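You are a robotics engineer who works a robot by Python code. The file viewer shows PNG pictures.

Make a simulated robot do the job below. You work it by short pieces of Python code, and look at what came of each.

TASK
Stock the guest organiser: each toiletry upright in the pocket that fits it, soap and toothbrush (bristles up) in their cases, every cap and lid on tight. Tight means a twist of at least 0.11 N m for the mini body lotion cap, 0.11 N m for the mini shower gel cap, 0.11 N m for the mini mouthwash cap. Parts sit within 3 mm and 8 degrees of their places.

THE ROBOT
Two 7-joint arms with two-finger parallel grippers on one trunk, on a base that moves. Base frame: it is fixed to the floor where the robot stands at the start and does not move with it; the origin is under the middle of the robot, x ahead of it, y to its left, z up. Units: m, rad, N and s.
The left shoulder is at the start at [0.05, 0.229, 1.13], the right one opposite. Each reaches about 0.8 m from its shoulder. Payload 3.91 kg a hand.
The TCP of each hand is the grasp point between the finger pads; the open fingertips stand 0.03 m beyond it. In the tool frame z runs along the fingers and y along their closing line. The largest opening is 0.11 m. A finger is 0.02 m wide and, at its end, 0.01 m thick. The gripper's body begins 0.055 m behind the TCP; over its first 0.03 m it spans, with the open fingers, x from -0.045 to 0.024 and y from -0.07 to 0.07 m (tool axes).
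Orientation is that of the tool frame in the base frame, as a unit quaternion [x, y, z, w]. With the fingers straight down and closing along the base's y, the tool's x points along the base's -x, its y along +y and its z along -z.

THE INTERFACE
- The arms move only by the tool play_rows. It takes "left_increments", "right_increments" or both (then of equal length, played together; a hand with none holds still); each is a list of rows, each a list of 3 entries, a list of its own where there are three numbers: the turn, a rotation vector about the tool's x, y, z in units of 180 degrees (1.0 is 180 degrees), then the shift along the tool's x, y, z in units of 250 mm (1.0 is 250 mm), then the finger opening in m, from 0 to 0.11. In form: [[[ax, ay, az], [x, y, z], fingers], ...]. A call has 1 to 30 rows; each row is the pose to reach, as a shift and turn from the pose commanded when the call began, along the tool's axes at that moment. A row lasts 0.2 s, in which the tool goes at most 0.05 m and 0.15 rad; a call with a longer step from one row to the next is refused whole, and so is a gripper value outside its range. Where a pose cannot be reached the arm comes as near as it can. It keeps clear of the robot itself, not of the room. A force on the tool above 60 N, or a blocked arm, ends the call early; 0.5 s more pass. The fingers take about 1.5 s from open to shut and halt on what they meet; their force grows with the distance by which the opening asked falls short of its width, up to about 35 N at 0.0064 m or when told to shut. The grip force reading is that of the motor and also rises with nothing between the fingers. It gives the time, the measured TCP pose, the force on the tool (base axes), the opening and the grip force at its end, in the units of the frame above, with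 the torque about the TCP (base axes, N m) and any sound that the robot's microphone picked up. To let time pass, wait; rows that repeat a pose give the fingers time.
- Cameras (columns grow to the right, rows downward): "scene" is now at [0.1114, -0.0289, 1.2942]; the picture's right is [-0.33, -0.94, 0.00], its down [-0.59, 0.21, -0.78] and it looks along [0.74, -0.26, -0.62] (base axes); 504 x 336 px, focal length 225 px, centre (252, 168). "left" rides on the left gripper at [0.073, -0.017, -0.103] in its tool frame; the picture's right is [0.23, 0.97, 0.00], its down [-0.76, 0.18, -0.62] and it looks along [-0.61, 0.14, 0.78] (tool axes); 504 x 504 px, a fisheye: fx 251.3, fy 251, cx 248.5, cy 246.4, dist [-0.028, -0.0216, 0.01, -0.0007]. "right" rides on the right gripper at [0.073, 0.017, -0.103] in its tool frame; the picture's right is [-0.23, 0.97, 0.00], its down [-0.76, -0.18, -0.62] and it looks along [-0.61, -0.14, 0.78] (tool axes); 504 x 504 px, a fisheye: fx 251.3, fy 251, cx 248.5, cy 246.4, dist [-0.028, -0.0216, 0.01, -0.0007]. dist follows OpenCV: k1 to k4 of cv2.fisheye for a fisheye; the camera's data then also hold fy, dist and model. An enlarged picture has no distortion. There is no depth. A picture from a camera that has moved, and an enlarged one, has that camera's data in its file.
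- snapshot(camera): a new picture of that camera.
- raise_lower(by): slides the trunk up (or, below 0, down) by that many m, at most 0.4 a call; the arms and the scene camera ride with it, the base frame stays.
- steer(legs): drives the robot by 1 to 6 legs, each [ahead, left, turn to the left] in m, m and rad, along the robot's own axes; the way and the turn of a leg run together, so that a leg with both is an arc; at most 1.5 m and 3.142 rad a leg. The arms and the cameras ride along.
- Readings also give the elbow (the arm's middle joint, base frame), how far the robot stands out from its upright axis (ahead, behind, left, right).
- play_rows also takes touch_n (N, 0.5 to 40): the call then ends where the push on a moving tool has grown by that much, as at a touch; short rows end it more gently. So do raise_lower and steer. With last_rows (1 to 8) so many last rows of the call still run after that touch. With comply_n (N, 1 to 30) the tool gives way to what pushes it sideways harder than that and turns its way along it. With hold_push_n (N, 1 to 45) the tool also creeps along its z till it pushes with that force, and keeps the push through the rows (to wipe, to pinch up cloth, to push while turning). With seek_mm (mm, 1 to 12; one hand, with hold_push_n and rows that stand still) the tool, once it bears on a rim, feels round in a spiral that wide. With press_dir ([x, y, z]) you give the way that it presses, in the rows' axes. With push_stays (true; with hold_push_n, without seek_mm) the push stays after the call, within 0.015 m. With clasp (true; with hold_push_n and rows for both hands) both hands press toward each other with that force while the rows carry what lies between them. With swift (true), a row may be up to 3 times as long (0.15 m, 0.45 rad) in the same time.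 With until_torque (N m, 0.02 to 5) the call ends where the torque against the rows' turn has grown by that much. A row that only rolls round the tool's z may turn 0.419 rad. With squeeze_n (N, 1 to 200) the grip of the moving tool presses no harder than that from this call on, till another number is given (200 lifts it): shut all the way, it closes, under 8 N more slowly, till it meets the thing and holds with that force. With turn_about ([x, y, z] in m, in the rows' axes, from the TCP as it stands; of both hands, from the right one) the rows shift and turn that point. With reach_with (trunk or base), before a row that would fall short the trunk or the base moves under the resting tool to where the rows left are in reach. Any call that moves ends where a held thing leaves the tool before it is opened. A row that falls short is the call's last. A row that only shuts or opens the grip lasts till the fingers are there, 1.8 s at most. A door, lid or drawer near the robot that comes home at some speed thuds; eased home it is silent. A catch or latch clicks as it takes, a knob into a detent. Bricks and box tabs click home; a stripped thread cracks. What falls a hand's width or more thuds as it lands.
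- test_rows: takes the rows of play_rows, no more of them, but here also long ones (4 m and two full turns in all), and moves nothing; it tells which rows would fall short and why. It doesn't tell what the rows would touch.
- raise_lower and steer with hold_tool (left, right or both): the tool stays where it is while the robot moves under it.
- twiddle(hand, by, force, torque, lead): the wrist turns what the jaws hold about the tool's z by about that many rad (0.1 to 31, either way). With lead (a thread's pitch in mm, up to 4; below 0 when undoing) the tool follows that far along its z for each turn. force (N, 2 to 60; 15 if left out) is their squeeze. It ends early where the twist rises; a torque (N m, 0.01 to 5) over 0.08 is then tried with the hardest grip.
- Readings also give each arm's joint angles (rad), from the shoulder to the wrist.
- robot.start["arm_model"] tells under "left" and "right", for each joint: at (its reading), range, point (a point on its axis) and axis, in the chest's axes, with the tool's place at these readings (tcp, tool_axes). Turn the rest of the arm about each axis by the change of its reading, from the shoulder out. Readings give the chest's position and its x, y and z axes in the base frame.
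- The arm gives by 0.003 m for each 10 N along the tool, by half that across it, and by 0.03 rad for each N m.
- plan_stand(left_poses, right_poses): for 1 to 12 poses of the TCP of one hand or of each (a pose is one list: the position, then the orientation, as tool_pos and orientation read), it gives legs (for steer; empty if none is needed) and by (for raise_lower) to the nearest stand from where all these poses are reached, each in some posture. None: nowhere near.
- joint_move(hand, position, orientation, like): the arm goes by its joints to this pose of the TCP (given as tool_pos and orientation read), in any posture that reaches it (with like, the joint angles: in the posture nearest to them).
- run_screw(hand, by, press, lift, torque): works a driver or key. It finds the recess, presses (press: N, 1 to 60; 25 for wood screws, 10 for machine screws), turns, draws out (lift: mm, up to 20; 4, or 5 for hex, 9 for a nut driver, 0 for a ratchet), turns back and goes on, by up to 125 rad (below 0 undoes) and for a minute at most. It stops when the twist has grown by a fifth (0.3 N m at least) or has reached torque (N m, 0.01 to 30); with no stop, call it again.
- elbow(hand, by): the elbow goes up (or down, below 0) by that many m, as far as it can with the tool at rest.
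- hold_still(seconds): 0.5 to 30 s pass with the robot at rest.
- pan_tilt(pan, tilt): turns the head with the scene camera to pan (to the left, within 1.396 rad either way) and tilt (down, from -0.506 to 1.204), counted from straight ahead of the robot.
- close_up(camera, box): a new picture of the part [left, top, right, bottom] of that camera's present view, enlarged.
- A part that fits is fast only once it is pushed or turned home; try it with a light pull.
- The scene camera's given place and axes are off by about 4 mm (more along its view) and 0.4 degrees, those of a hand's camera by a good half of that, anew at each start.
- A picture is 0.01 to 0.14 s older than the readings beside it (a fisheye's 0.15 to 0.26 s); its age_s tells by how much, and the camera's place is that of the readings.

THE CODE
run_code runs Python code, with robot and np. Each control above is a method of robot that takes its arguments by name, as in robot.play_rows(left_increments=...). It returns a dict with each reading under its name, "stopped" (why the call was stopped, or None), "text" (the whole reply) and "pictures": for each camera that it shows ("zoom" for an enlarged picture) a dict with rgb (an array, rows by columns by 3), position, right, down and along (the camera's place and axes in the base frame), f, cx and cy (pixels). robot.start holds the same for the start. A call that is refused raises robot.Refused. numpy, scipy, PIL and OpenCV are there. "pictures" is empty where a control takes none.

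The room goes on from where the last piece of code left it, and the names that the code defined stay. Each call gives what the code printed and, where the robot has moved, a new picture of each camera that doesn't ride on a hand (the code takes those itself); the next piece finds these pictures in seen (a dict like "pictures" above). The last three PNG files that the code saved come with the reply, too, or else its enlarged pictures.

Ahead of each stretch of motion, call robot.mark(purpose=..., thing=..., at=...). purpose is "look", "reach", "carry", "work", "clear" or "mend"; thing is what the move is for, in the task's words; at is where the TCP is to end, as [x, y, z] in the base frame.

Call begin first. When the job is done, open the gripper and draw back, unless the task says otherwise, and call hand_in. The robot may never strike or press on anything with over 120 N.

Request:
begin()

```text
The code runs in /workdir/runs/start0.
clock: 0.0
left_tool_pos: [0.3527, 0.0082, 1.1512]
left_orientation: [0.0, 1.0, 0.0, 0.001]
left_ft_force: [-0.3, -0.1, 0.4]
left_ft_torque: [-0.01, 0.0, -0.02]
left_width: 0.1102
left_gripper_force: 0.1
left_joint angles: [1.909, 0.258, -1.26, 1.716, -1.168, 1.895, -1.566]
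left_elbow: [0.3345, 0.2876, 1.2387]
right_tool_pos: [0.3803, -0.2936, 1.1559]
right_orientation: [-0.001, 1.0, 0.0, 0.0]
right_ft_force: [-0.5, 0.6, 1.0]
right_ft_torque: [-0.04, 0.01, 0.0]
right_width: 0.1101
right_gripper_force: 0.0
right_joint angles: [-0.311, 2.276, 0.658, 1.845, -0.866, 1.597, -2.512]
right_elbow: [0.1282, -0.4564, 1.324]
trunk travel left (down, up): [-0.35, 0.153]
robot x, y, heading: [-0.0046, -0.0026, -0.003]
stands out: [0.428, 0.295, 0.349, 0.532]
chest position: [0.0006, 0.0, 1.1314]
chest axes: [[1.0, 0.0, 0.0], [0.0, 1.0, 0.0], [0.0, 0.0, 1.0]]
head pan, tilt: [-0.337, 0.67]
at 0 s; pictures: scene
```

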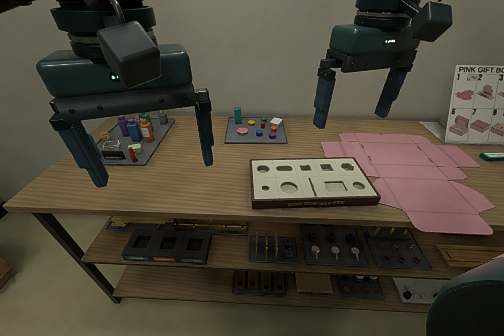

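```python
import json
print(robot.start.keys())
print(robot.start['arm_model'])
s=robot.start['pictures']['scene']
print({k:v for k,v in s.items() if k!='rgb'})
from PIL import Image
def save(p,name):
    Image.fromarray(np.asarray(p['rgb']).astype(np.uint8)).save(name)
z1=robot.close_up(camera='scene',box=[85,100,190,170]); save(z1['pictures']['zoom'],'z1.png')
z2=robot.close_up(camera='scene',box=[210,95,300,155]); save(z2['pictures']['zoom'],'z2.png')
z3=robot.close_up(camera='scene',box=[240,135,390,225]); save(z3['pictures']['zoom'],'z3.png')
print({k:v for k,v in z1['pictures']['zoom'].items() if k!='rgb'}, z1['pictures']['zoom']['rgb'].shape)
print(z1['text'])
```

```text
dict_keys(['stopped', 'text', 'clock', 'left_tool_pos', 'left_orientation', 'left_ft_force', 'left_ft_torque', 'left_width', 'left_gripper_force', 'left_joint angles', 'left_elbow', 'right_tool_pos', 'right_orientation', 'right_ft_force', 'right_ft_torque', 'right_width', 'right_gripper_force', 'right_joint angles', 'right_elbow', 'trunk travel left (down, up)', 'robot x, y, heading', 'stands out', 'chest position', 'chest axes', 'head pan, tilt', 'pictures', 'arm_model'])
{'left': {'at': [1.90922, 0.25831, -1.25995, 1.71548, -1.1685, 1.89508, -1.56556], 'range': [[-1.15192, 2.96706], [-0.40143, 2.56563], [-2.56563, 2.56563], [0.03491, 2.51327], [-2.86234, 2.86234], [-2.00713, 2.00713], [-3.00197, 3.00197]], 'point': [[0.05, 0.1646, 0.0], [0.05, 0.229, 0.0], [0.1348, 0.2528, 0.0298], [0.3353, 0.2898, 0.1069], [0.3532, 0.2012, 0.1449], [0.3522, 0.0078, 0.21], [0.3522, 0.0078, 0.155]], 'axis': [[0.0, -1.0, 0.0], [-0.332, 0.0, 0.9433], [-0.912, -0.2554, -0.321], [0.3897, -0.2957, -0.8722], [0.0049, 0.9477, -0.3191], [1.0, -0.0053, -0.0003], [0.0003, 0.0005, 1.0]], 'slides': [False, False, False, False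, False, False, False], 'tcp': [0.3522, 0.0077, 0.02], 'tool_axes': [[-1.0, 0.0001, 0.0003], [0.0001, 1.0, -0.0005], [-0.0003, -0.0005, -1.0]]}, 'right': {'at': [-0.31137, 2.27556, 0.65834, 1.84499, -0.86586, 1.59698, -2.51223], 'range': [[-1.15192, 2.96706], [-0.40143, 2.56563], [-2.56563, 2.56563], [0.03491, 2.51327], [-2.86234, 2.86234], [-2.00713, 2.00713], [-3.00197, 3.00197]], 'point': [[0.05, -0.1646, 0.0], [0.05, -0.229, 0.0], [0.0685, -0.2998, 0.0574], [0.1295, -0.4572, 0.1952], [0.2157, -0.4133, 0.2107], [0.3807, -0.2934, 0.2162], [0.3807, -0.2934, 0.1612]], 'axis': [[0.0, -1.0, 0.0], [-0.9519, 0.0, 0.3064], [0.1985, -0.7617, 0.6167], [-0.3977, 0.5125, 0.761], [0.8086, 0.5878, 0.0267], [-0.588, 0.8089, -0.0006], [0.0008, -0.0001, -1.0]], 'slides': [False, False, False, False, False, False, False], 'tcp': [0.3809, -0.2934, 0.0262], 'tool_axes': [[-1.0, 0.0008, -0.0008], [0.0008, 1.0, -0.0001], [0.0008, -0.0001, -1.0]]}}
{'position': array([ 0.1114, -0.0289,  1.2942]), 'right': array([-0.3313, -0.9435,  0.    ]), 'down': array([-0.5861,  0.2058, -0.7836]), 'along': array([ 0.7394, -0.2596, -0.6212]), 'f': 225.2, 'cx': 252.0, 'cy': 168.0, 'age_s': 0.043}
{'position': array([ 0.1114, -0.0289,  1.2942]), 'right': array([-0.3313, -0.9435,  0.    ]), 'down': array([-0.5861,  0.2058, -0.7836]), 'along': array([ 0.7394, -0.2596, -0.6212]), 'f': 1081.1, 'cx': 801.6, 'cy': 326.4, 'age_s': 0.043} (336, 504, 3)
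4.80 times; it has an f, cx and cy of its own
at 0 s; pictures: z1.png, z2.png, z3.png
```

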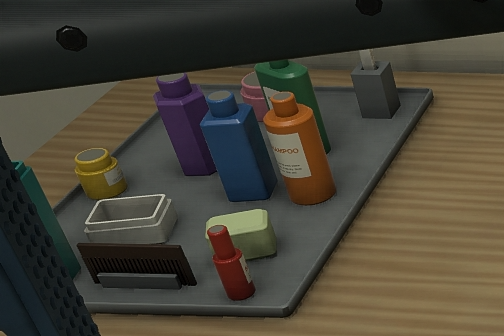

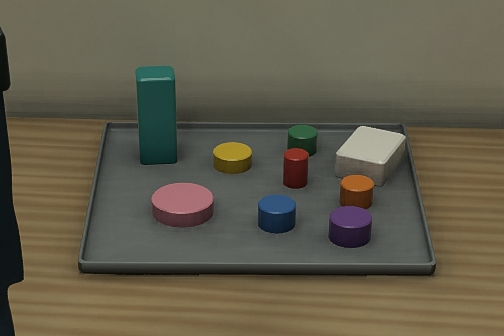

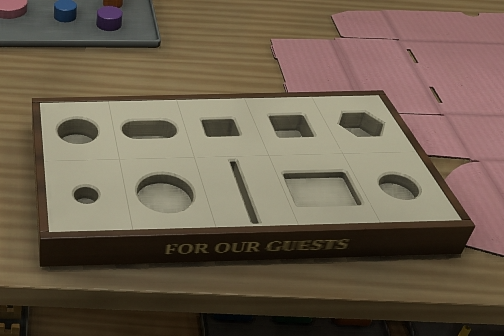

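```python
L=robot.snapshot(camera='left'); R=robot.snapshot(camera='right')
pL0=L['pictures']['left']; pR0=R['pictures']['right']; pS0=robot.start['pictures']['scene']
save(pL0,'l.png'); save(pR0,'r.png')
print({k:v for k,v in pL0.items() if k!='rgb'})
print({k:v for k,v in pR0.items() if k!='rgb'})
im=Image.fromarray(pS0['rgb']).resize((1512,1008),Image.LANCZOS); im.save('s.png')
```

```text
{'position': array([ 0.2797, -0.0079,  1.2534]), 'right': array([-0.2262,  0.9741, -0.0018]), 'down': array([0.7622, 0.1782, 0.6223]), 'along': array([ 0.6065,  0.1394, -0.7827]), 'f': 251.3, 'cx': 248.5, 'cy': 246.4, 'fy': 251.0, 'dist': array([-0.028 , -0.0216,  0.01  , -0.0007]), 'model': 'fisheye', 'age_s': 0.202}
{'position': array([ 0.3081, -0.2775,  1.2611]), 'right': array([0.2288, 0.9735, 0.    ]), 'down': array([ 0.7609, -0.1789,  0.6238]), 'along': array([ 0.6072, -0.1427, -0.7816]), 'f': 251.3, 'cx': 248.5, 'cy': 246.4, 'fy': 251.0, 'dist': array([-0.028 , -0.0216,  0.01  , -0.0007]), 'model': 'fisheye', 'age_s': 0.206}
at 0 s; pictures: l.png, r.png, s.png
```

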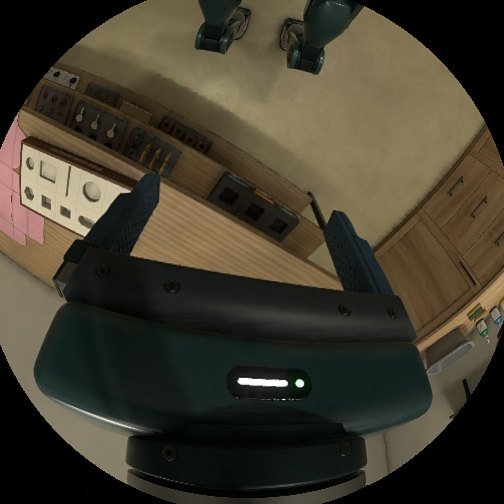

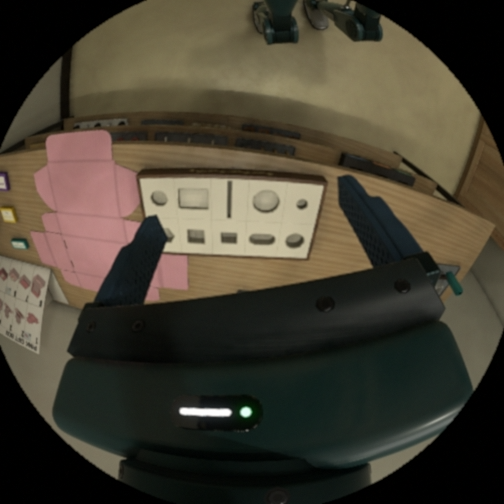

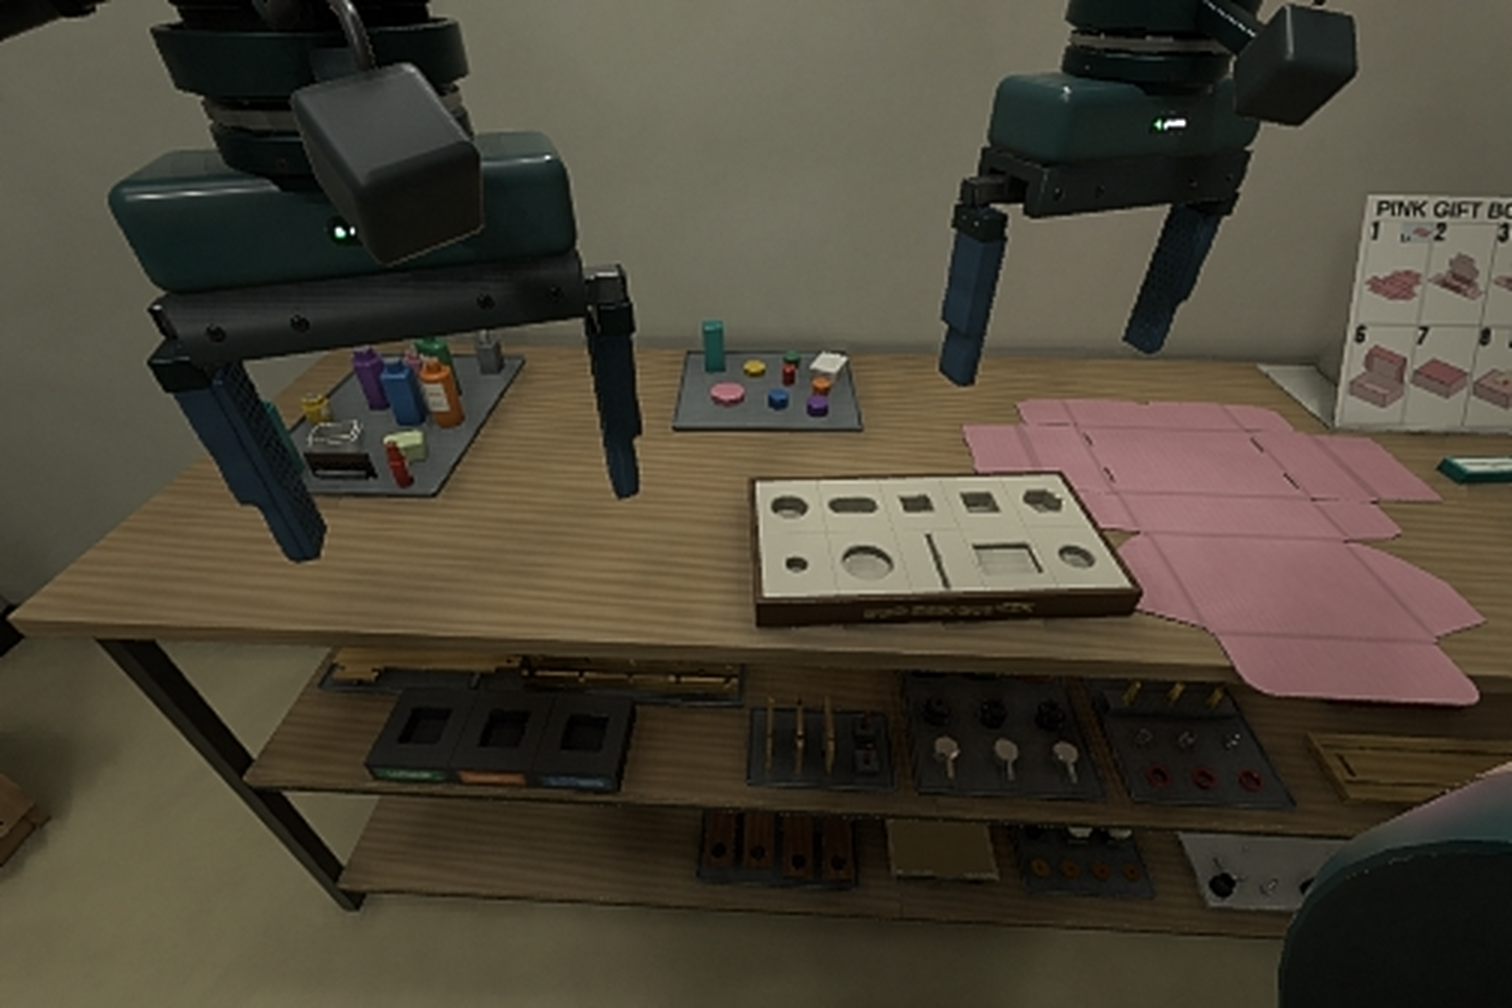

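```python
import cv2
from scipy.spatial.transform import Rotation as Rot
np.set_printoptions(precision=4,suppress=True,linewidth=160)
def axes(p): return np.array([p['right'],p['down'],p['along']],float)
def ray(p,u,v):
    if p.get('model')=='fisheye':
        K=np.array([[p['f'],0,p['cx']],[0,p['fy'],p['cy']],[0,0,1.]])
        xd=(u-p['cx'])/p['f']; yd=(v-p['cy'])/p['fy']; td=np.hypot(xd,yd); k=p['dist']; t=td
        for i in range(20):
            t=t-(t*(1+k[0]*t**2+k[1]*t**4+k[2]*t**6+k[3]*t**8)-td)/(1+3*k[0]*t**2+5*k[1]*t**4+7*k[2]*t**6+9*k[3]*t**8)
        d=np.array([np.sin(t)*xd/max(td,1e-9),np.sin(t)*yd/max(td,1e-9),np.cos(t)])
    else:
        d=np.array([(u-p['cx'])/p['f'],(v-p['cy'])/p.get('fy',p['f']),1.])
    d=axes(p).T@d
    return np.array(p['position'],float),d/np.linalg.norm(d)
def proj(p,X):
    X=np.atleast_2d(np.array(X,float)); c=(X-np.array(p['position']))@axes(p).T
    if p.get('model')=='fisheye':
        r=np.hypot(c[:,0],c[:,1]); t=np.arctan2(r,c[:,2]); k=p['dist']
        td=t*(1+k[0]*t**2+k[1]*t**4+k[2]*t**6+k[3]*t**8)
        o=np.c_[p['cx']+p['f']*td*c[:,0]/np.maximum(r,1e-9),p['cy']+p['fy']*td*c[:,1]/np.maximum(r,1e-9)]
    else:
        o=np.c_[p['cx']+p['f']*c[:,0]/c[:,2],p['cy']+p.get('fy',p['f'])*c[:,1]/c[:,2]]
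    return o if len(o)>1 else o[0]
def onz(p,u,v,z):
    o,d=ray(p,u,v); return o+d*(z-o[2])/d[2]
def tri(obs):
    A=np.zeros((3,3)); b=np.zeros(3); rs=[]
    for p,u,v in obs:
        o,d=ray(p,u,v); M=np.eye(3)-np.outer(d,d); A+=M; b+=M@o; rs.append((o,M))
    X=np.linalg.solve(A,b)
    return X,[round(float(np.linalg.norm(M@(X-o)))*1000,2) for o,M in rs]
def zoom(cam,box,name=None):
    p=robot.close_up(camera=cam,box=[int(round(b)) for b in box])['pictures']['zoom']
    if name: save(p,name)
    return p
def up(p,name,s=2):
    im=Image.fromarray(np.asarray(p['rgb']).astype(np.uint8)); im.resize((im.width*s,im.height*s),Image.LANCZOS).save(name)
zo_s=z3['pictures']['zoom']
zo_r=zoom('right',[130,115,335,320]); up(zo_r,'a.png'); up(zo_s,'b.png')
print({k:v for k,v in zo_r.items() if k!='rgb'})
zo_l=zoom('left',[10,120,150,260]); up(zo_l,'c.png')
```

```text
{'position': array([ 0.3081, -0.2775,  1.2611]), 'right': array([0.2288, 0.9735, 0.    ]), 'down': array([ 0.7609, -0.1789,  0.6238]), 'along': array([ 0.6072, -0.1427, -0.7816]), 'f': 508.8, 'cx': 297.4, 'cy': 332.6, 'age_s': 0.206}
at 0 s; pictures: a.png, b.png, c.png
```

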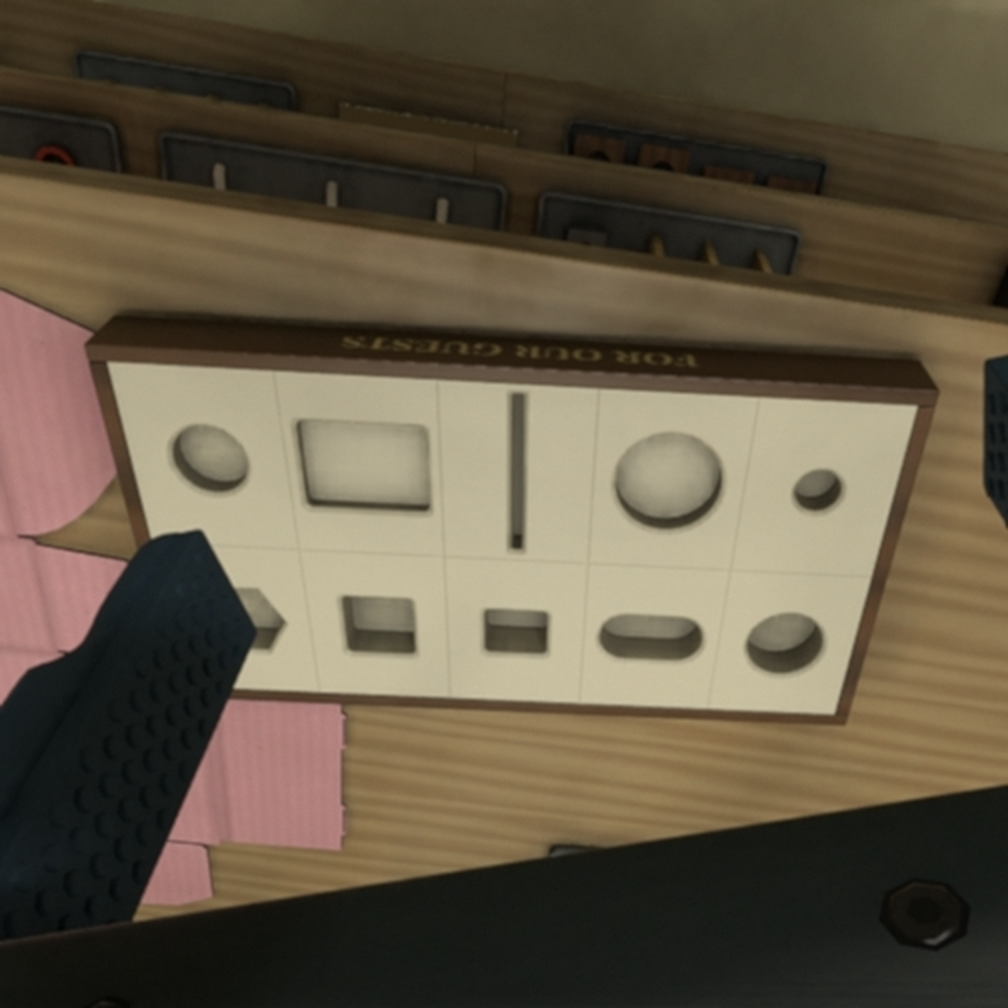

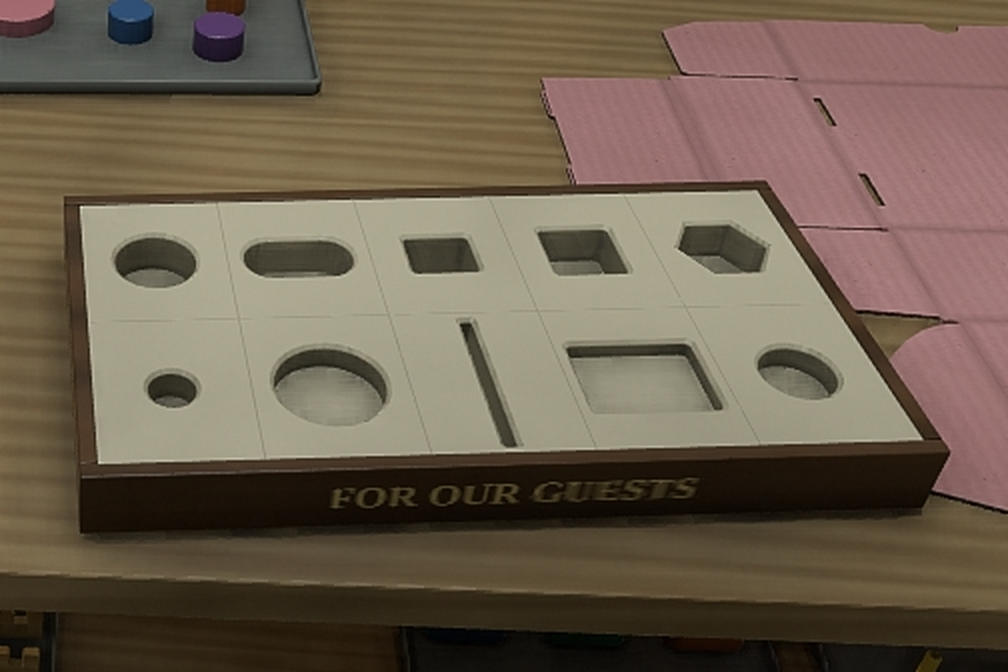

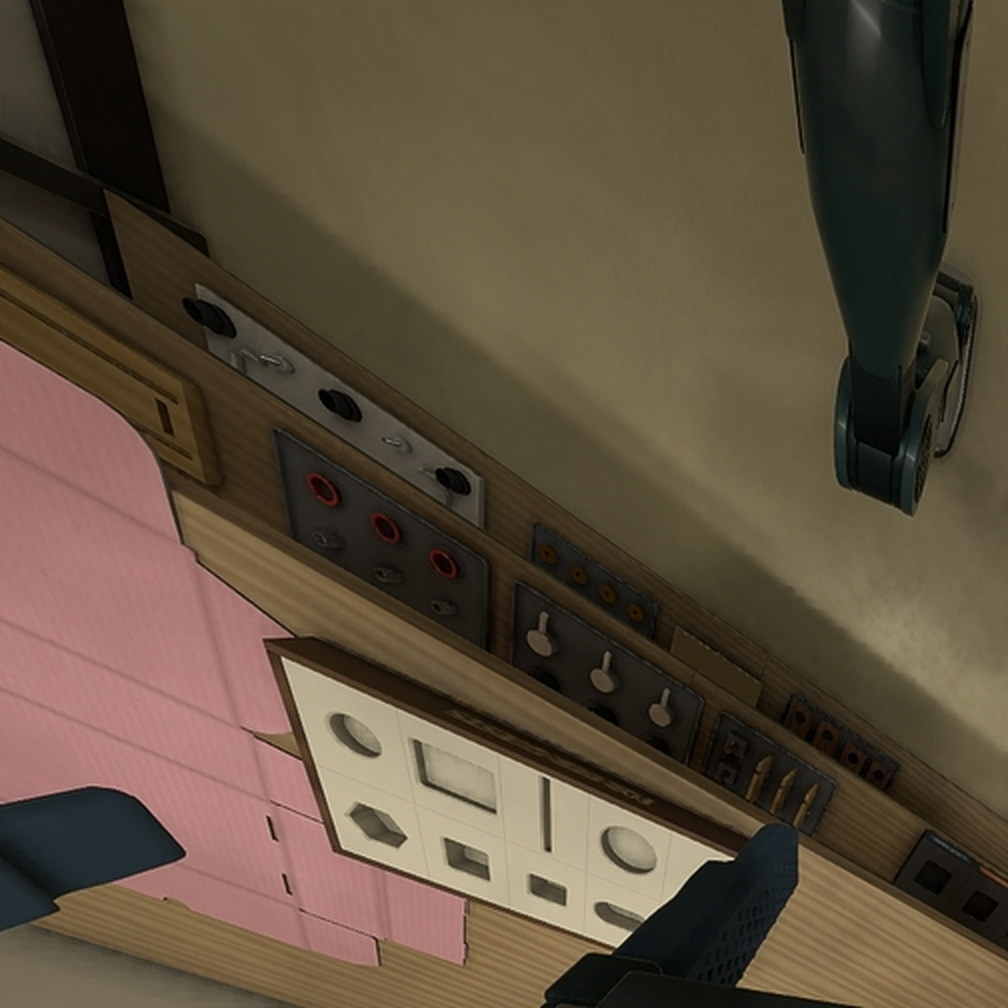

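```python
h=lambda p,U,V:(p,U/2,V/2)
BL=tri([h(zo_s,80,206),h(zo_r,836,715)]);print(BL)
FL=tri([h(zo_s,98,463),h(zo_r,918,405)]);print(FL)
FR=tri([h(zo_s,922,439),h(zo_r,107,362),h(zo_l,281,656)]);print(FR)
BR=tri([h(zo_s,759,190),h(zo_l,342,848)]);print(BR)
print(tri([h(zo_s,80,532),h(zo_r,919,361)]))
print(tri([h(zo_s,921,508),h(zo_r,117,316),h(zo_l,305,639)]))
print(tri([h(zo_s,541,79),h(zo_r,342,849),h(zo_l,466,963)]))
```

```text
(array([ 0.7013, -0.2338,  0.8344]), [2.94, 2.94])
(array([ 0.5276, -0.1818,  0.833 ]), [1.31, 1.31])
(array([ 0.4307, -0.5298,  0.8221]), [0.37, 0.23, 0.36])
(array([ 0.6106, -0.5889,  0.8176]), [0.72, 0.72])
(array([ 0.5237, -0.1724,  0.7975]), [1.22, 1.22])
(array([ 0.4195, -0.5309,  0.7944]), [3.78, 1.04, 4.11])
(array([ 0.7878, -0.5719,  0.7876]), [2.38, 5.12, 4.49])
at 0 s; pictures: none, as the robot has not moved
```

```python
zt=0.79
t=lambda U,V,z=zt:onz(pS0,U/3,V/3,z)
print('table front',t(18,618),t(700,640),t(1200,662))
print('table back',t(520,345),t(1250,360))
print('tray1',t(437,493),t(523,357),t(310,490))
print('tray2',t(675,428),t(861,430),t(688,352),t(846,353))
a=t(18,618);b=t(1200,662);print(np.arctan2(*(b-a)[[1,0]])+np.pi/2)
p1=z1['pictures']['zoom'];p2=z2['pictures']['zoom']
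for n,(u,v) in dict(lip=(240,291),soap=(243,245),dish=(132,225),comb=(138,285),yellow=(104,188),purple=(198,165),blue=(249,190),orange=(311,193),green=(310,148),holder=(378,110)).items(): print(n,onz(p1,u,v,zt+0.003))
for n,(u,v) in dict(teal=(158,155),yel=(233,162),pink=(183,212),blue=(277,220),red=(296,180),green=(302,147),white=(370,165),orange=(357,198),purple=(350,233)).items(): print(n,onz(p2,u,v,zt+0.003))
```

```text
table front [0.7822 0.5103 0.79  ] [ 0.5314 -0.1195  0.79  ] [ 0.3525 -0.5501  0.79  ]
table back [ 1.2577 -0.004   0.79  ] [ 0.802  -1.1317  0.79  ]
tray1 [0.8617 0.1224 0.79  ] [ 1.2091 -0.0054  0.79  ] [0.92   0.2703 0.79  ]
tray2 [ 0.9107 -0.1894  0.79  ] [ 0.8197 -0.4327  0.79  ] [ 1.1366 -0.268   0.79  ] [ 1.0454 -0.5164  0.79  ]
-0.38505558032100873
lip [0.8947 0.1594 0.793 ]
soap [0.9625 0.1605 0.793 ]
dish [1.0261 0.2506 0.793 ]
comb [0.9297 0.2353 0.793 ]
yellow [1.1008 0.2818 0.793 ]
purple [1.1172 0.2061 0.793 ]
blue [1.0543 0.1598 0.793 ]
orange [1.0307 0.1079 0.793 ]
green [1.1168 0.1091 0.793 ]
holder [1.1762 0.0455 0.793 ]
teal [ 1.0603 -0.2919  0.793 ]
yel [ 1.0269 -0.3484  0.793 ]
pink [ 0.9598 -0.2827  0.793 ]
blue [ 0.9232 -0.3488  0.793 ]
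red [ 0.9795 -0.3871  0.793 ]
green [ 1.0334 -0.4139  0.793 ]
white [ 0.9834 -0.4559  0.793 ]
orange [ 0.9348 -0.4226  0.793 ]
purple [ 0.8857 -0.3952  0.793 ]
at 0 s; pictures: none, as the robot has not moved
```

```python
for (u,v) in [(213,50),(305,70),(200,45),(325,70)]: print('L',onz(pL0,u,v,0.08))
for (u,v) in [(280,42),(368,40)]: print('R',onz(pR0,u,v,0.08))
print(tri([(pL0,213,52),(pR0,283,42)]),tri([(pL0,303,71),(pR0,368,39)]))
zf=zoom('left',[170,0,380,130]); up(zf,'a.png')
zf=zoom('right',[230,0,420,110]); up(zf,'b.png')
th=-0.37
def W(a,b,z=0.): return np.array([a*np.cos(th)-b*np.sin(th),a*np.sin(th)+b*np.cos(th),z])
def Rdown(yaw,tilt=0.):
    # yaw: heading of the hand (camera behind); tilt: fingers lean forward
    return Rot.from_euler('z',yaw)*Rot.from_euler('y',np.pi-tilt)
def pose(p,R): return list(map(float,p))+list(map(float,R.as_quat()))
for tilt in (0,0.3,0.6):
    r=robot.plan_stand(left_poses=[pose(W(1.08,0.47,0.86),Rdown(th,tilt))])
    print(tilt,r)
```

```text
L [ 0.1586 -0.197   0.08  ]
L [0.1574 0.2187 0.08  ]
L [ 0.1398 -0.2603  0.08  ]
L [0.123  0.3065 0.08  ]
R [ 0.1445 -0.0977  0.08  ]
R [0.1461 0.3367 0.08  ]
(array([ 0.1974, -0.1404,  0.4246]), [3.89, 3.89]) (array([0.1986, 0.1396, 0.4616]), [4.04, 4.04])
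0 {'stopped': None, 'text': 'legs: None\nby: None', 'legs': None, 'by': None, 'pictures': {}}
0.3 {'stopped': None, 'text': 'legs: [[0.375, 0.3, 0.0], [0.0, 0.0, -1.571]]\nby: -0.1', 'legs': [[0.375, 0.3, 0.0], [0.0, 0.0, -1.571]], 'by': -0.1, 'pictures': {}}
0.6 {'stopped': None, 'text': 'legs: [[0.375, 0.3, 0.0], [0.0, 0.0, -1.571]]\nby: -0.1', 'legs': [[0.375, 0.3, 0.0], [0.0, 0.0, -1.571]], 'by': -0.1, 'pictures': {}}
at 0 s; pictures: scene, a.png, b.png
```

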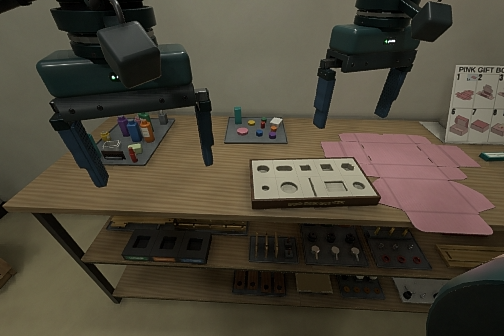

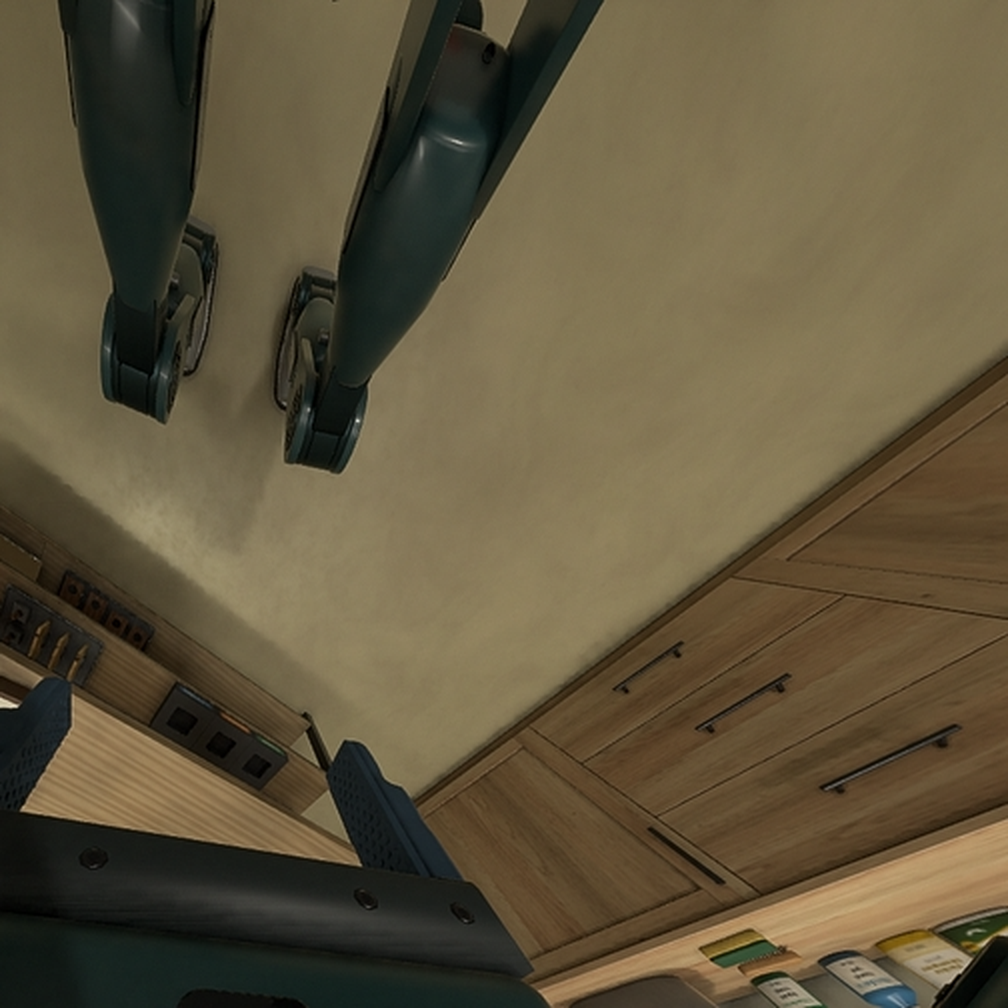

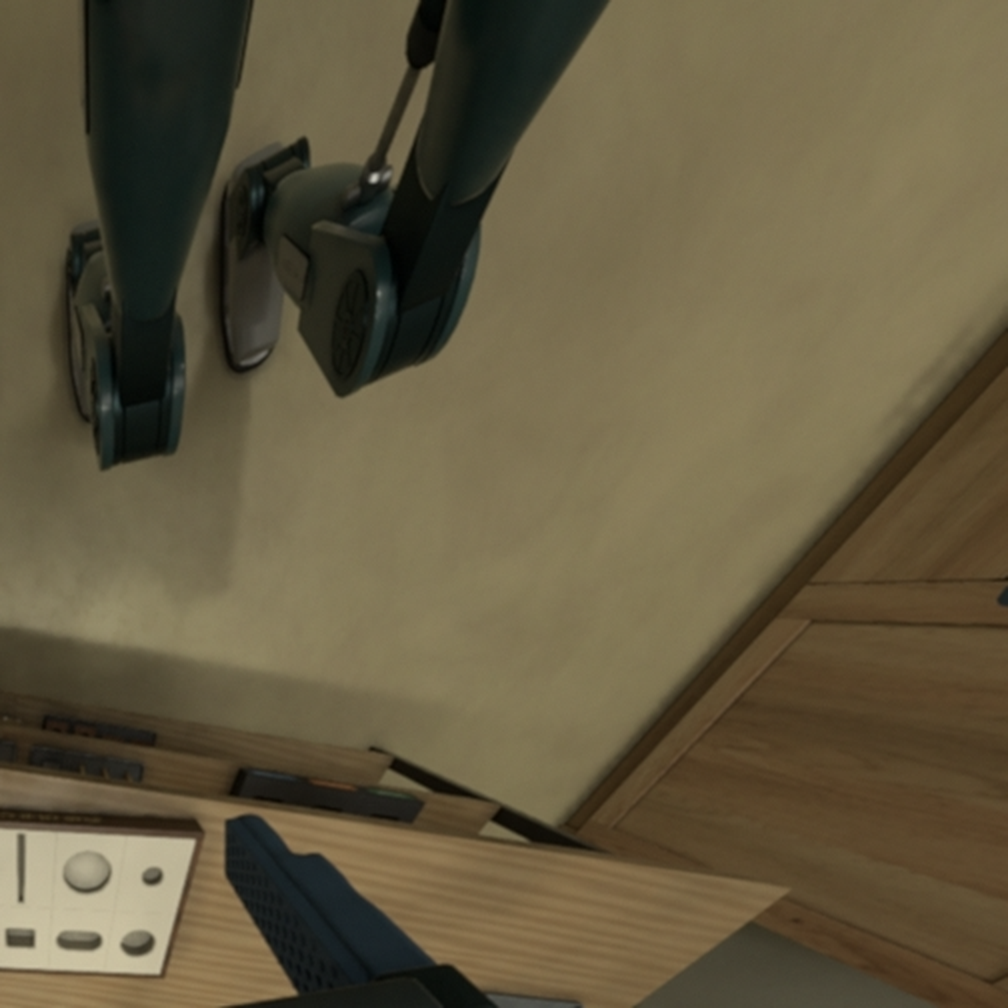

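```python
def T(X): 
    X=np.array(X); return np.array([X[0]*np.cos(th)+X[1]*np.sin(th),-X[0]*np.sin(th)+X[1]*np.cos(th),X[2]])
for nm,o in dict(mid=[(pS0,247/3,781/3),h(zf,500,801)],low=[(pS0,340/3,884/3),h(zf,392,755)],top=[(pS0,16/3,618/3),h(zf,790,888)],foot=[(pS0,355/3,908/3),h(zf,372,748)]).items():
    X,e=tri(o); print(nm,X,T(X),e)
for o in ([(pS0,749/3,783/3),h(zo_r,799,231),h(zo_l,836,781)],[(pS0,1104/3,799/3),h(zo_r,160,133),h(zo_l,515,583)]):
    X,e=tri(o); print(X,T(X),e)
AM=robot.start['arm_model']
def fk(hand,q,full=False):
    m=AM[hand]; R=np.eye(3); t=np.zeros(3); pts=[];axs=[]
    for i in range(7):
        ax=np.array(m['axis'][i]); ax=ax/np.linalg.norm(ax); p=np.array(m['point'][i])
        pts.append(R@p+t); axs.append(R@ax)
        Ri=Rot.from_rotvec(ax*(q[i]-m['at'][i])).as_matrix()
        t=t+R@(p-Ri@p); R=R@Ri
    P=R@np.array(m['tcp'])+t; A=R@np.array(m['tool_axes']).T
    return (P,A,np.array(pts),np.array(axs)) if full else (P,A)
def ik(hand,P,A,q0,n=80):
    rg=np.array(AM[hand]['range']); q=np.array(q0,float)
    for it in range(n):
        p,a,pts,axs=fk(hand,q,True)
        e=np.r_[P-p,0.2*Rot.from_matrix(A@a.T).as_rotvec()]
        if np.linalg.norm(e)<1e-4: break
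        J=np.vstack([np.cross(axs,p-pts).T,0.2*axs.T])
        for k in range(3):
            dq=J.T@np.linalg.solve(J@J.T+1e-4*np.eye(6),e)
            bl=((q+dq<rg[:,0]+0.03)&(dq<0)&(q<rg[:,0]+0.031))|((q+dq>rg[:,1]-0.03)&(dq>0)&(q>rg[:,1]-0.031))
            if not bl.any(): break
            J[:,bl]=0
        dq*=min(1,0.3/np.abs(dq).max())
        q=np.clip(q+dq,rg[:,0]+0.03,rg[:,1]-0.03)
    return q,np.linalg.norm(e)
print(fk('left',[0,0,0,0.035,0,0,0],True))
```

```text
mid [0.7757 0.4464 0.4566] [0.5618 0.6967 0.4566] [0.93, 0.93]
low [0.7871 0.4524 0.1204] [0.5703 0.7064 0.1204] [2.65, 2.65]
top [0.7587 0.4925 0.81  ] [0.5293 0.7336 0.81  ] [1.51, 1.51]
foot [ 0.806   0.4735 -0.0016] [ 0.5803  0.7329 -0.0016] [1.66, 1.66]
[ 0.5596 -0.1775  0.448 ] [0.5859 0.0369 0.448 ] [1.02, 3.24, 3.69]
[ 0.3935 -0.6258  0.4276] [ 0.5932 -0.4411  0.4276] [5.81, 2.18, 4.53]
(array([ 0.0673,  0.2289, -0.8005]), array([[-0.9994,  0.0001,  0.0349],
       [ 0.0001,  1.    , -0.0001],
       [-0.0349, -0.0001, -0.9994]]), array([[ 0.05  ,  0.1646,  0.    ],
       [ 0.05  ,  0.229 ,  0.    ],
       [ 0.05  ,  0.229 , -0.093 ],
       [ 0.07  ,  0.2291, -0.31  ],
       [ 0.0534,  0.229 , -0.4067],
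       [ 0.0606,  0.229 , -0.6106],
       [ 0.0625,  0.229 , -0.6656]]), array([[ 0.    , -1.    ,  0.    ],
       [ 1.    ,  0.    , -0.    ],
       [-0.    ,  0.0001,  1.    ],
       [-0.    , -1.    ,  0.0001],
       [-0.0349,  0.0002,  0.9994],
       [-0.0001, -1.    ,  0.0001],
       [-0.0349,  0.0001,  0.9994]]))
at 0 s; pictures: none, as the robot has not moved
```

```python
import time
from scipy.spatial.transform import Slerp
ST={'r':robot.start}
def cur(hand='left'):
    r=ST['r']; return np.array(r[hand+'_tool_pos'],float),Rot.from_quat(r[hand+'_orientation'])
def rows_from(P0,R0,poses):
    out=[]
    for P,R,w in poses:
        out.append([[float(x) for x in (R0.inv()*R).as_rotvec()/np.pi],[float(x) for x in R0.inv().apply(np.array(P)-P0)/0.25],float(w)])
    return out
P0,R0=cur()
Rh=Rot.from_matrix(np.array([[1,0,0],[0,0,-1],[0,1,0.]]))  # fingers point to -y (at the hip)
print(Rh.apply([0,0,1]))
poses=[(np.array([0.25,0.3,1.0]),R0,0.0),(np.array([0.05,0.45,0.75]),R0,0.0)]+[(np.array([0.03,y,0.72]),R0,0.0) for y in np.arange(0.42,0.19,-0.02)]
print(robot.test_rows(left_increments=rows_from(P0,R0,poses))['text'])
zf1=zoom('left',[170,0,380,130])
for U,V in [(600,0),(540,110),(480,215),(368,420)]:
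    o,d=ray(zf1,U/2,V/2); print([ (o+d*(z-o[2])/d[2]).round(3) for z in (0.45,0.55,0.65,0.75)])
```

```text
[ 0. -1.  0.]
left hand would fall short: row 1, 2, 3, 4, 5, 6, 7, 8, 9, 10, 11, 12, 13, 14 (row 1: joint 4 at its end (1 is at the shoulder); short by 0.036 m and 0.0 rad; no clear posture reaches the last pose from here; it does with the base -0.071 m ahead and -0.071 to the left; with reach_with the robot looks for a place from which the rows are in reach)
[array([-0.2  ,  0.287,  0.45 ]), array([-0.14,  0.25,  0.55]), array([-0.08 ,  0.213,  0.65 ]), array([-0.021,  0.177,  0.75 ])]
[array([-0.137,  0.271,  0.45 ]), array([-0.085,  0.237,  0.55 ]), array([-0.033,  0.202,  0.65 ]), array([0.019, 0.167, 0.75 ])]
[array([-0.063,  0.251,  0.45 ]), array([-0.02 ,  0.218,  0.55 ]), array([0.022, 0.186, 0.65 ]), array([0.065, 0.154, 0.75 ])]
[array([0.131, 0.202, 0.45 ]), array([0.15 , 0.176, 0.55 ]), array([0.168, 0.15 , 0.65 ]), array([0.187, 0.124, 0.75 ])]
at 0 s; pictures: scene, 016_zoom.png
```

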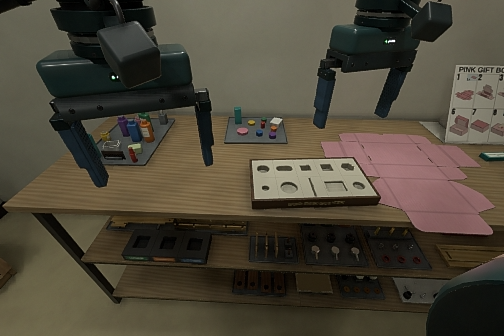

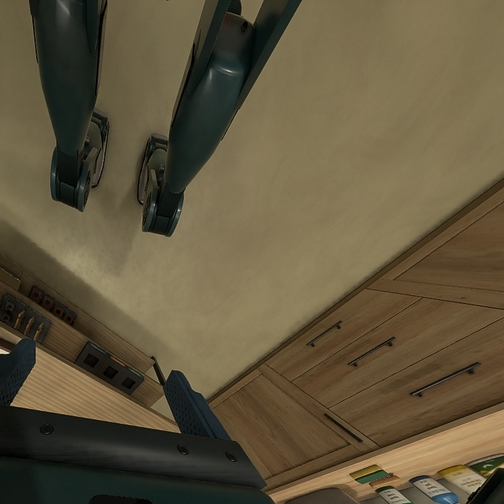

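```python
for z in (0.77,):
  for ang in (90,45,0):
    d=np.array([np.cos(np.radians(ang)),np.sin(np.radians(ang)),0])
    zt_=-d; xt=np.array([0,0,1.]); yt=np.cross(zt_,xt)
    Rh=Rot.from_matrix(np.c_[xt,yt,zt_])
    for r_ in (0.32,0.28,0.25,0.22,0.19,0.16):
        tx=robot.test_rows(left_increments=rows_from(P0,R0,[(d*0.40+[0,0,z],Rh,0.0),(d*r_+[0,0,z],Rh,0.0)]))['text']
        print(z,ang,r_,tx[:330])
```

```text
0.77 90 0.32 left hand would fall short: row 1 (row 1: joint 4 at its end (1 is at the shoulder); short by 0.394 m and 1.274 rad; another posture of the arm reaches the last pose; with reach_with the robot looks for a place from which the rows are in reach)
0.77 90 0.28 left hand would fall short: row 1 (row 1: joint 4 at its end (1 is at the shoulder); short by 0.394 m and 1.274 rad; another posture of the arm reaches the last pose; with reach_with the robot looks for a place from which the rows are in reach)
0.77 90 0.25 left hand would fall short: row 1 (row 1: joint 4 at its end (1 is at the shoulder); short by 0.394 m and 1.274 rad; another posture of the arm reaches the last pose; with reach_with the robot looks for a place from which the rows are in reach)
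0.77 90 0.22 left hand would fall short: row 1 (row 1: joint 4 at its end (1 is at the shoulder); short by 0.394 m and 1.274 rad; another posture of the arm reaches the last pose; with reach_with the robot looks for a place from which the rows are in reach)
0.77 90 0.19 left hand would fall short: row 1, 2 (row 1: joint 4 at its end (1 is at the shoulder); short by 0.394 m and 1.274 rad; no clear posture reaches the last pose from here; it does with the base -0.071 m ahead and -0.071 to the left; with reach_with the robot looks for a place from which the rows are in reach)
0.77 90 0.16 left hand would fall short: row 1, 2 (row 1: joint 4 at its end (1 is at the shoulder); short by 0.394 m and 1.274 rad; no clear posture reaches the last pose from here; it does with the base -0.071 m ahead and -0.071 to the left; with reach_with the robot looks for a place from which the rows are in reach)
0.77 45 0.32 every row is in reach
0.77 45 0.28 every row is in reach
0.77 45 0.25 every row is in reach
0.77 45 0.22 every row is in reach
0.77 45 0.19 left hand would fall short: row 2 (row 2: the arm would meet the robot's body; short by 0.018 m and 0.0 rad; the last pose is in reach with the trunk moved by -0.2 m; with reach_with the robot looks for a place from which the rows are in reach)
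0.77 45 0.16 left hand would fall short: row 2 (row 2: the arm would meet the robot's body; short by 0.049 m and 0.0 rad; the last pose is in reach with the trunk moved by -0.25 m; with reach_with the robot looks for a place from which the rows are in reach)
0.77 0 0.32 left hand would fall short: row 1, 2 (row 1: joint 3, 6 at its end (1 is at the shoulder); short by 0.094 m and 0.384 rad; no clear posture reaches the last pose from here; it does with the base 0.1 m ahead and 0.0 to the left; it does with the tool turned by [0.0, -0.524, 0.0] rad about the base axes; with reach_with the robot 
0.77 0 0.28 left hand would fall short: row 1, 2 (row 1: joint 3, 6 at its end (1 is at the shoulder); short by 0.094 m and 0.384 rad; the last pose is in reach with the trunk moved by -0.1 m; with reach_with the robot looks for a place from which the rows are in reach)
0.77 0 0.25 left hand would fall short: row 1, 2 (row 1: joint 3, 6 at its end (1 is at the shoulder); short by 0.094 m and 0.384 rad; another posture of the arm reaches the last pose; with reach_with the robot looks for a place from which the rows are in reach)
0.77 0 0.22 left hand would fall short: row 1, 2 (row 1: joint 3, 6 at its end (1 is at the shoulder); short by 0.094 m and 0.384 rad; another posture of the arm reaches the last pose; with reach_with the robot looks for a place from which the rows are in reach)
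0.77 0 0.19 left hand would fall short: row 1, 2 (row 1: joint 3, 6 at its end (1 is at the shoulder); short by 0.094 m and 0.384 rad; another posture of the arm reaches the last pose; with reach_with the robot looks for a place from which the rows are in reach)
0.77 0 0.16 left hand would fall short: row 1, 2 (row 1: joint 3, 6 at its end (1 is at the shoulder); short by 0.094 m and 0.384 rad; another posture of the arm reaches the last pose; with reach_with the robot looks for a place from which the rows are in reach)
at 0 s; pictures: scene
```

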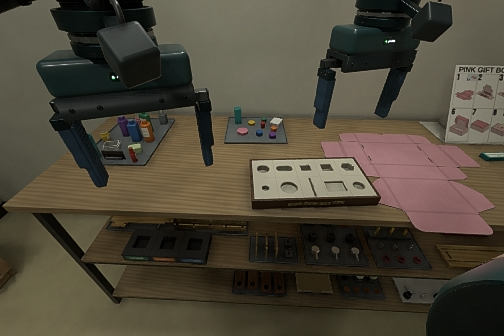

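```python
def tiles(cam,box,step=80):
    # sharp enlarged pictures that cover box
    Wd,Hd=(504,336) if cam=='scene' else (504,504)
    tw=84; thh=56 if cam=='scene' else 84
    nx=max(1,int(np.ceil((box[2]-box[0]-tw)/(tw-8)))+1); ny=max(1,int(np.ceil((box[3]-box[1]-thh)/(thh-8)))+1)
    xs=np.linspace(box[0],box[2]-tw,nx) if nx>1 else [(box[0]+box[2]-tw)/2]
    ys=np.linspace(box[1],box[3]-thh,ny) if ny>1 else [(box[1]+box[3]-thh)/2]
    out=[]
    for y in ys:
        for x in xs:
            x=int(np.clip(round(x),0,Wd-tw)); y=int(np.clip(round(y),0,Hd-thh))
            try: out.append(robot.close_up(camera=cam,box=[x,y,x+tw,y+thh])['pictures']['zoom'])
            except Exception as e: print('tile',x,y,str(e)[:80])
    return out
def sample(tl,D):
    # D: (h,w,3) directions in the base frame as given for the camera
    acc=np.zeros(D.shape[:2]+(3,),np.float32); wt=np.zeros(D.shape[:2],np.float32)
    for p in tl:
        c=D@axes(p).T; zz=np.maximum(c[...,2],1e-6)
        u=(p['cx']+p['f']*c[...,0]/zz-0.5).astype(np.float32); v=(p['cy']+p.get('fy',p['f'])*c[...,1]/zz-0.5).astype(np.float32)
        hh,ww=p['rgb'].shape[:2]
        w=np.clip(np.minimum(np.minimum(u,ww-1-u),np.minimum(v,hh-1-v))/20,0,1)*(c[...,2]>0)*(p['f']/1000)**4
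        if w.max()<=0: continue
        im=cv2.remap(np.asarray(p['rgb']).astype(np.uint8),np.clip(u,-5,ww+5),np.clip(v,-5,hh+5),cv2.INTER_CUBIC).astype(np.float32)
        acc+=im*w[...,None]; wt+=w
    return np.clip(acc/np.maximum(wt,1e-9)[...,None],0,255).astype(np.uint8)
def view(tl,at,f=1500,size=(1000,800),upv=None):
    # virtual pinhole picture from the tiles' place, looking at a point
    o=np.array(tl[0]['position'],float); al=np.array(at)-o; al/=np.linalg.norm(al)
    upv=np.array([0,0,1.]) if upv is None else np.array(upv,float)
    rt=np.cross(al,upv); rt/=np.linalg.norm(rt); dn=np.cross(al,rt)
    U,V=np.meshgrid(np.arange(size[0])+0.5-size[0]/2,np.arange(size[1])+0.5-size[1]/2)
    D=U[...,None]/f*rt+V[...,None]/f*dn+al
    return dict(rgb=sample(tl,D),position=o,right=rt,down=dn,along=al,f=f,cx=size[0]/2,cy=size[1]/2,src=tl[0])
t0=time.time()
TS0=tiles('scene',[80,95,392,215]); TR0=tiles('right',[125,160,335,270]); TL0=tiles('left',[15,130,140,245])
print(time.time()-t0,len(TS0),len(TR0),len(TL0))
vS0_2=view(TS0,W(1.04,0.02,0.81),f=3500,size=(1100,700)); save(vS0_2,'a.png')
vS0_o=view(TS0,W(0.667,-0.152,0.82),f=2200,size=(1300,700)); save(vS0_o,'b.png')
vR0_o=view(TR0,W(0.667,-0.152,0.82),f=1600,size=(1400,800)); save(vR0_o,'c.png')
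```

```text
11.402068376541138 12 6 4
at 0 s; pictures: a.png, b.png, c.png
```

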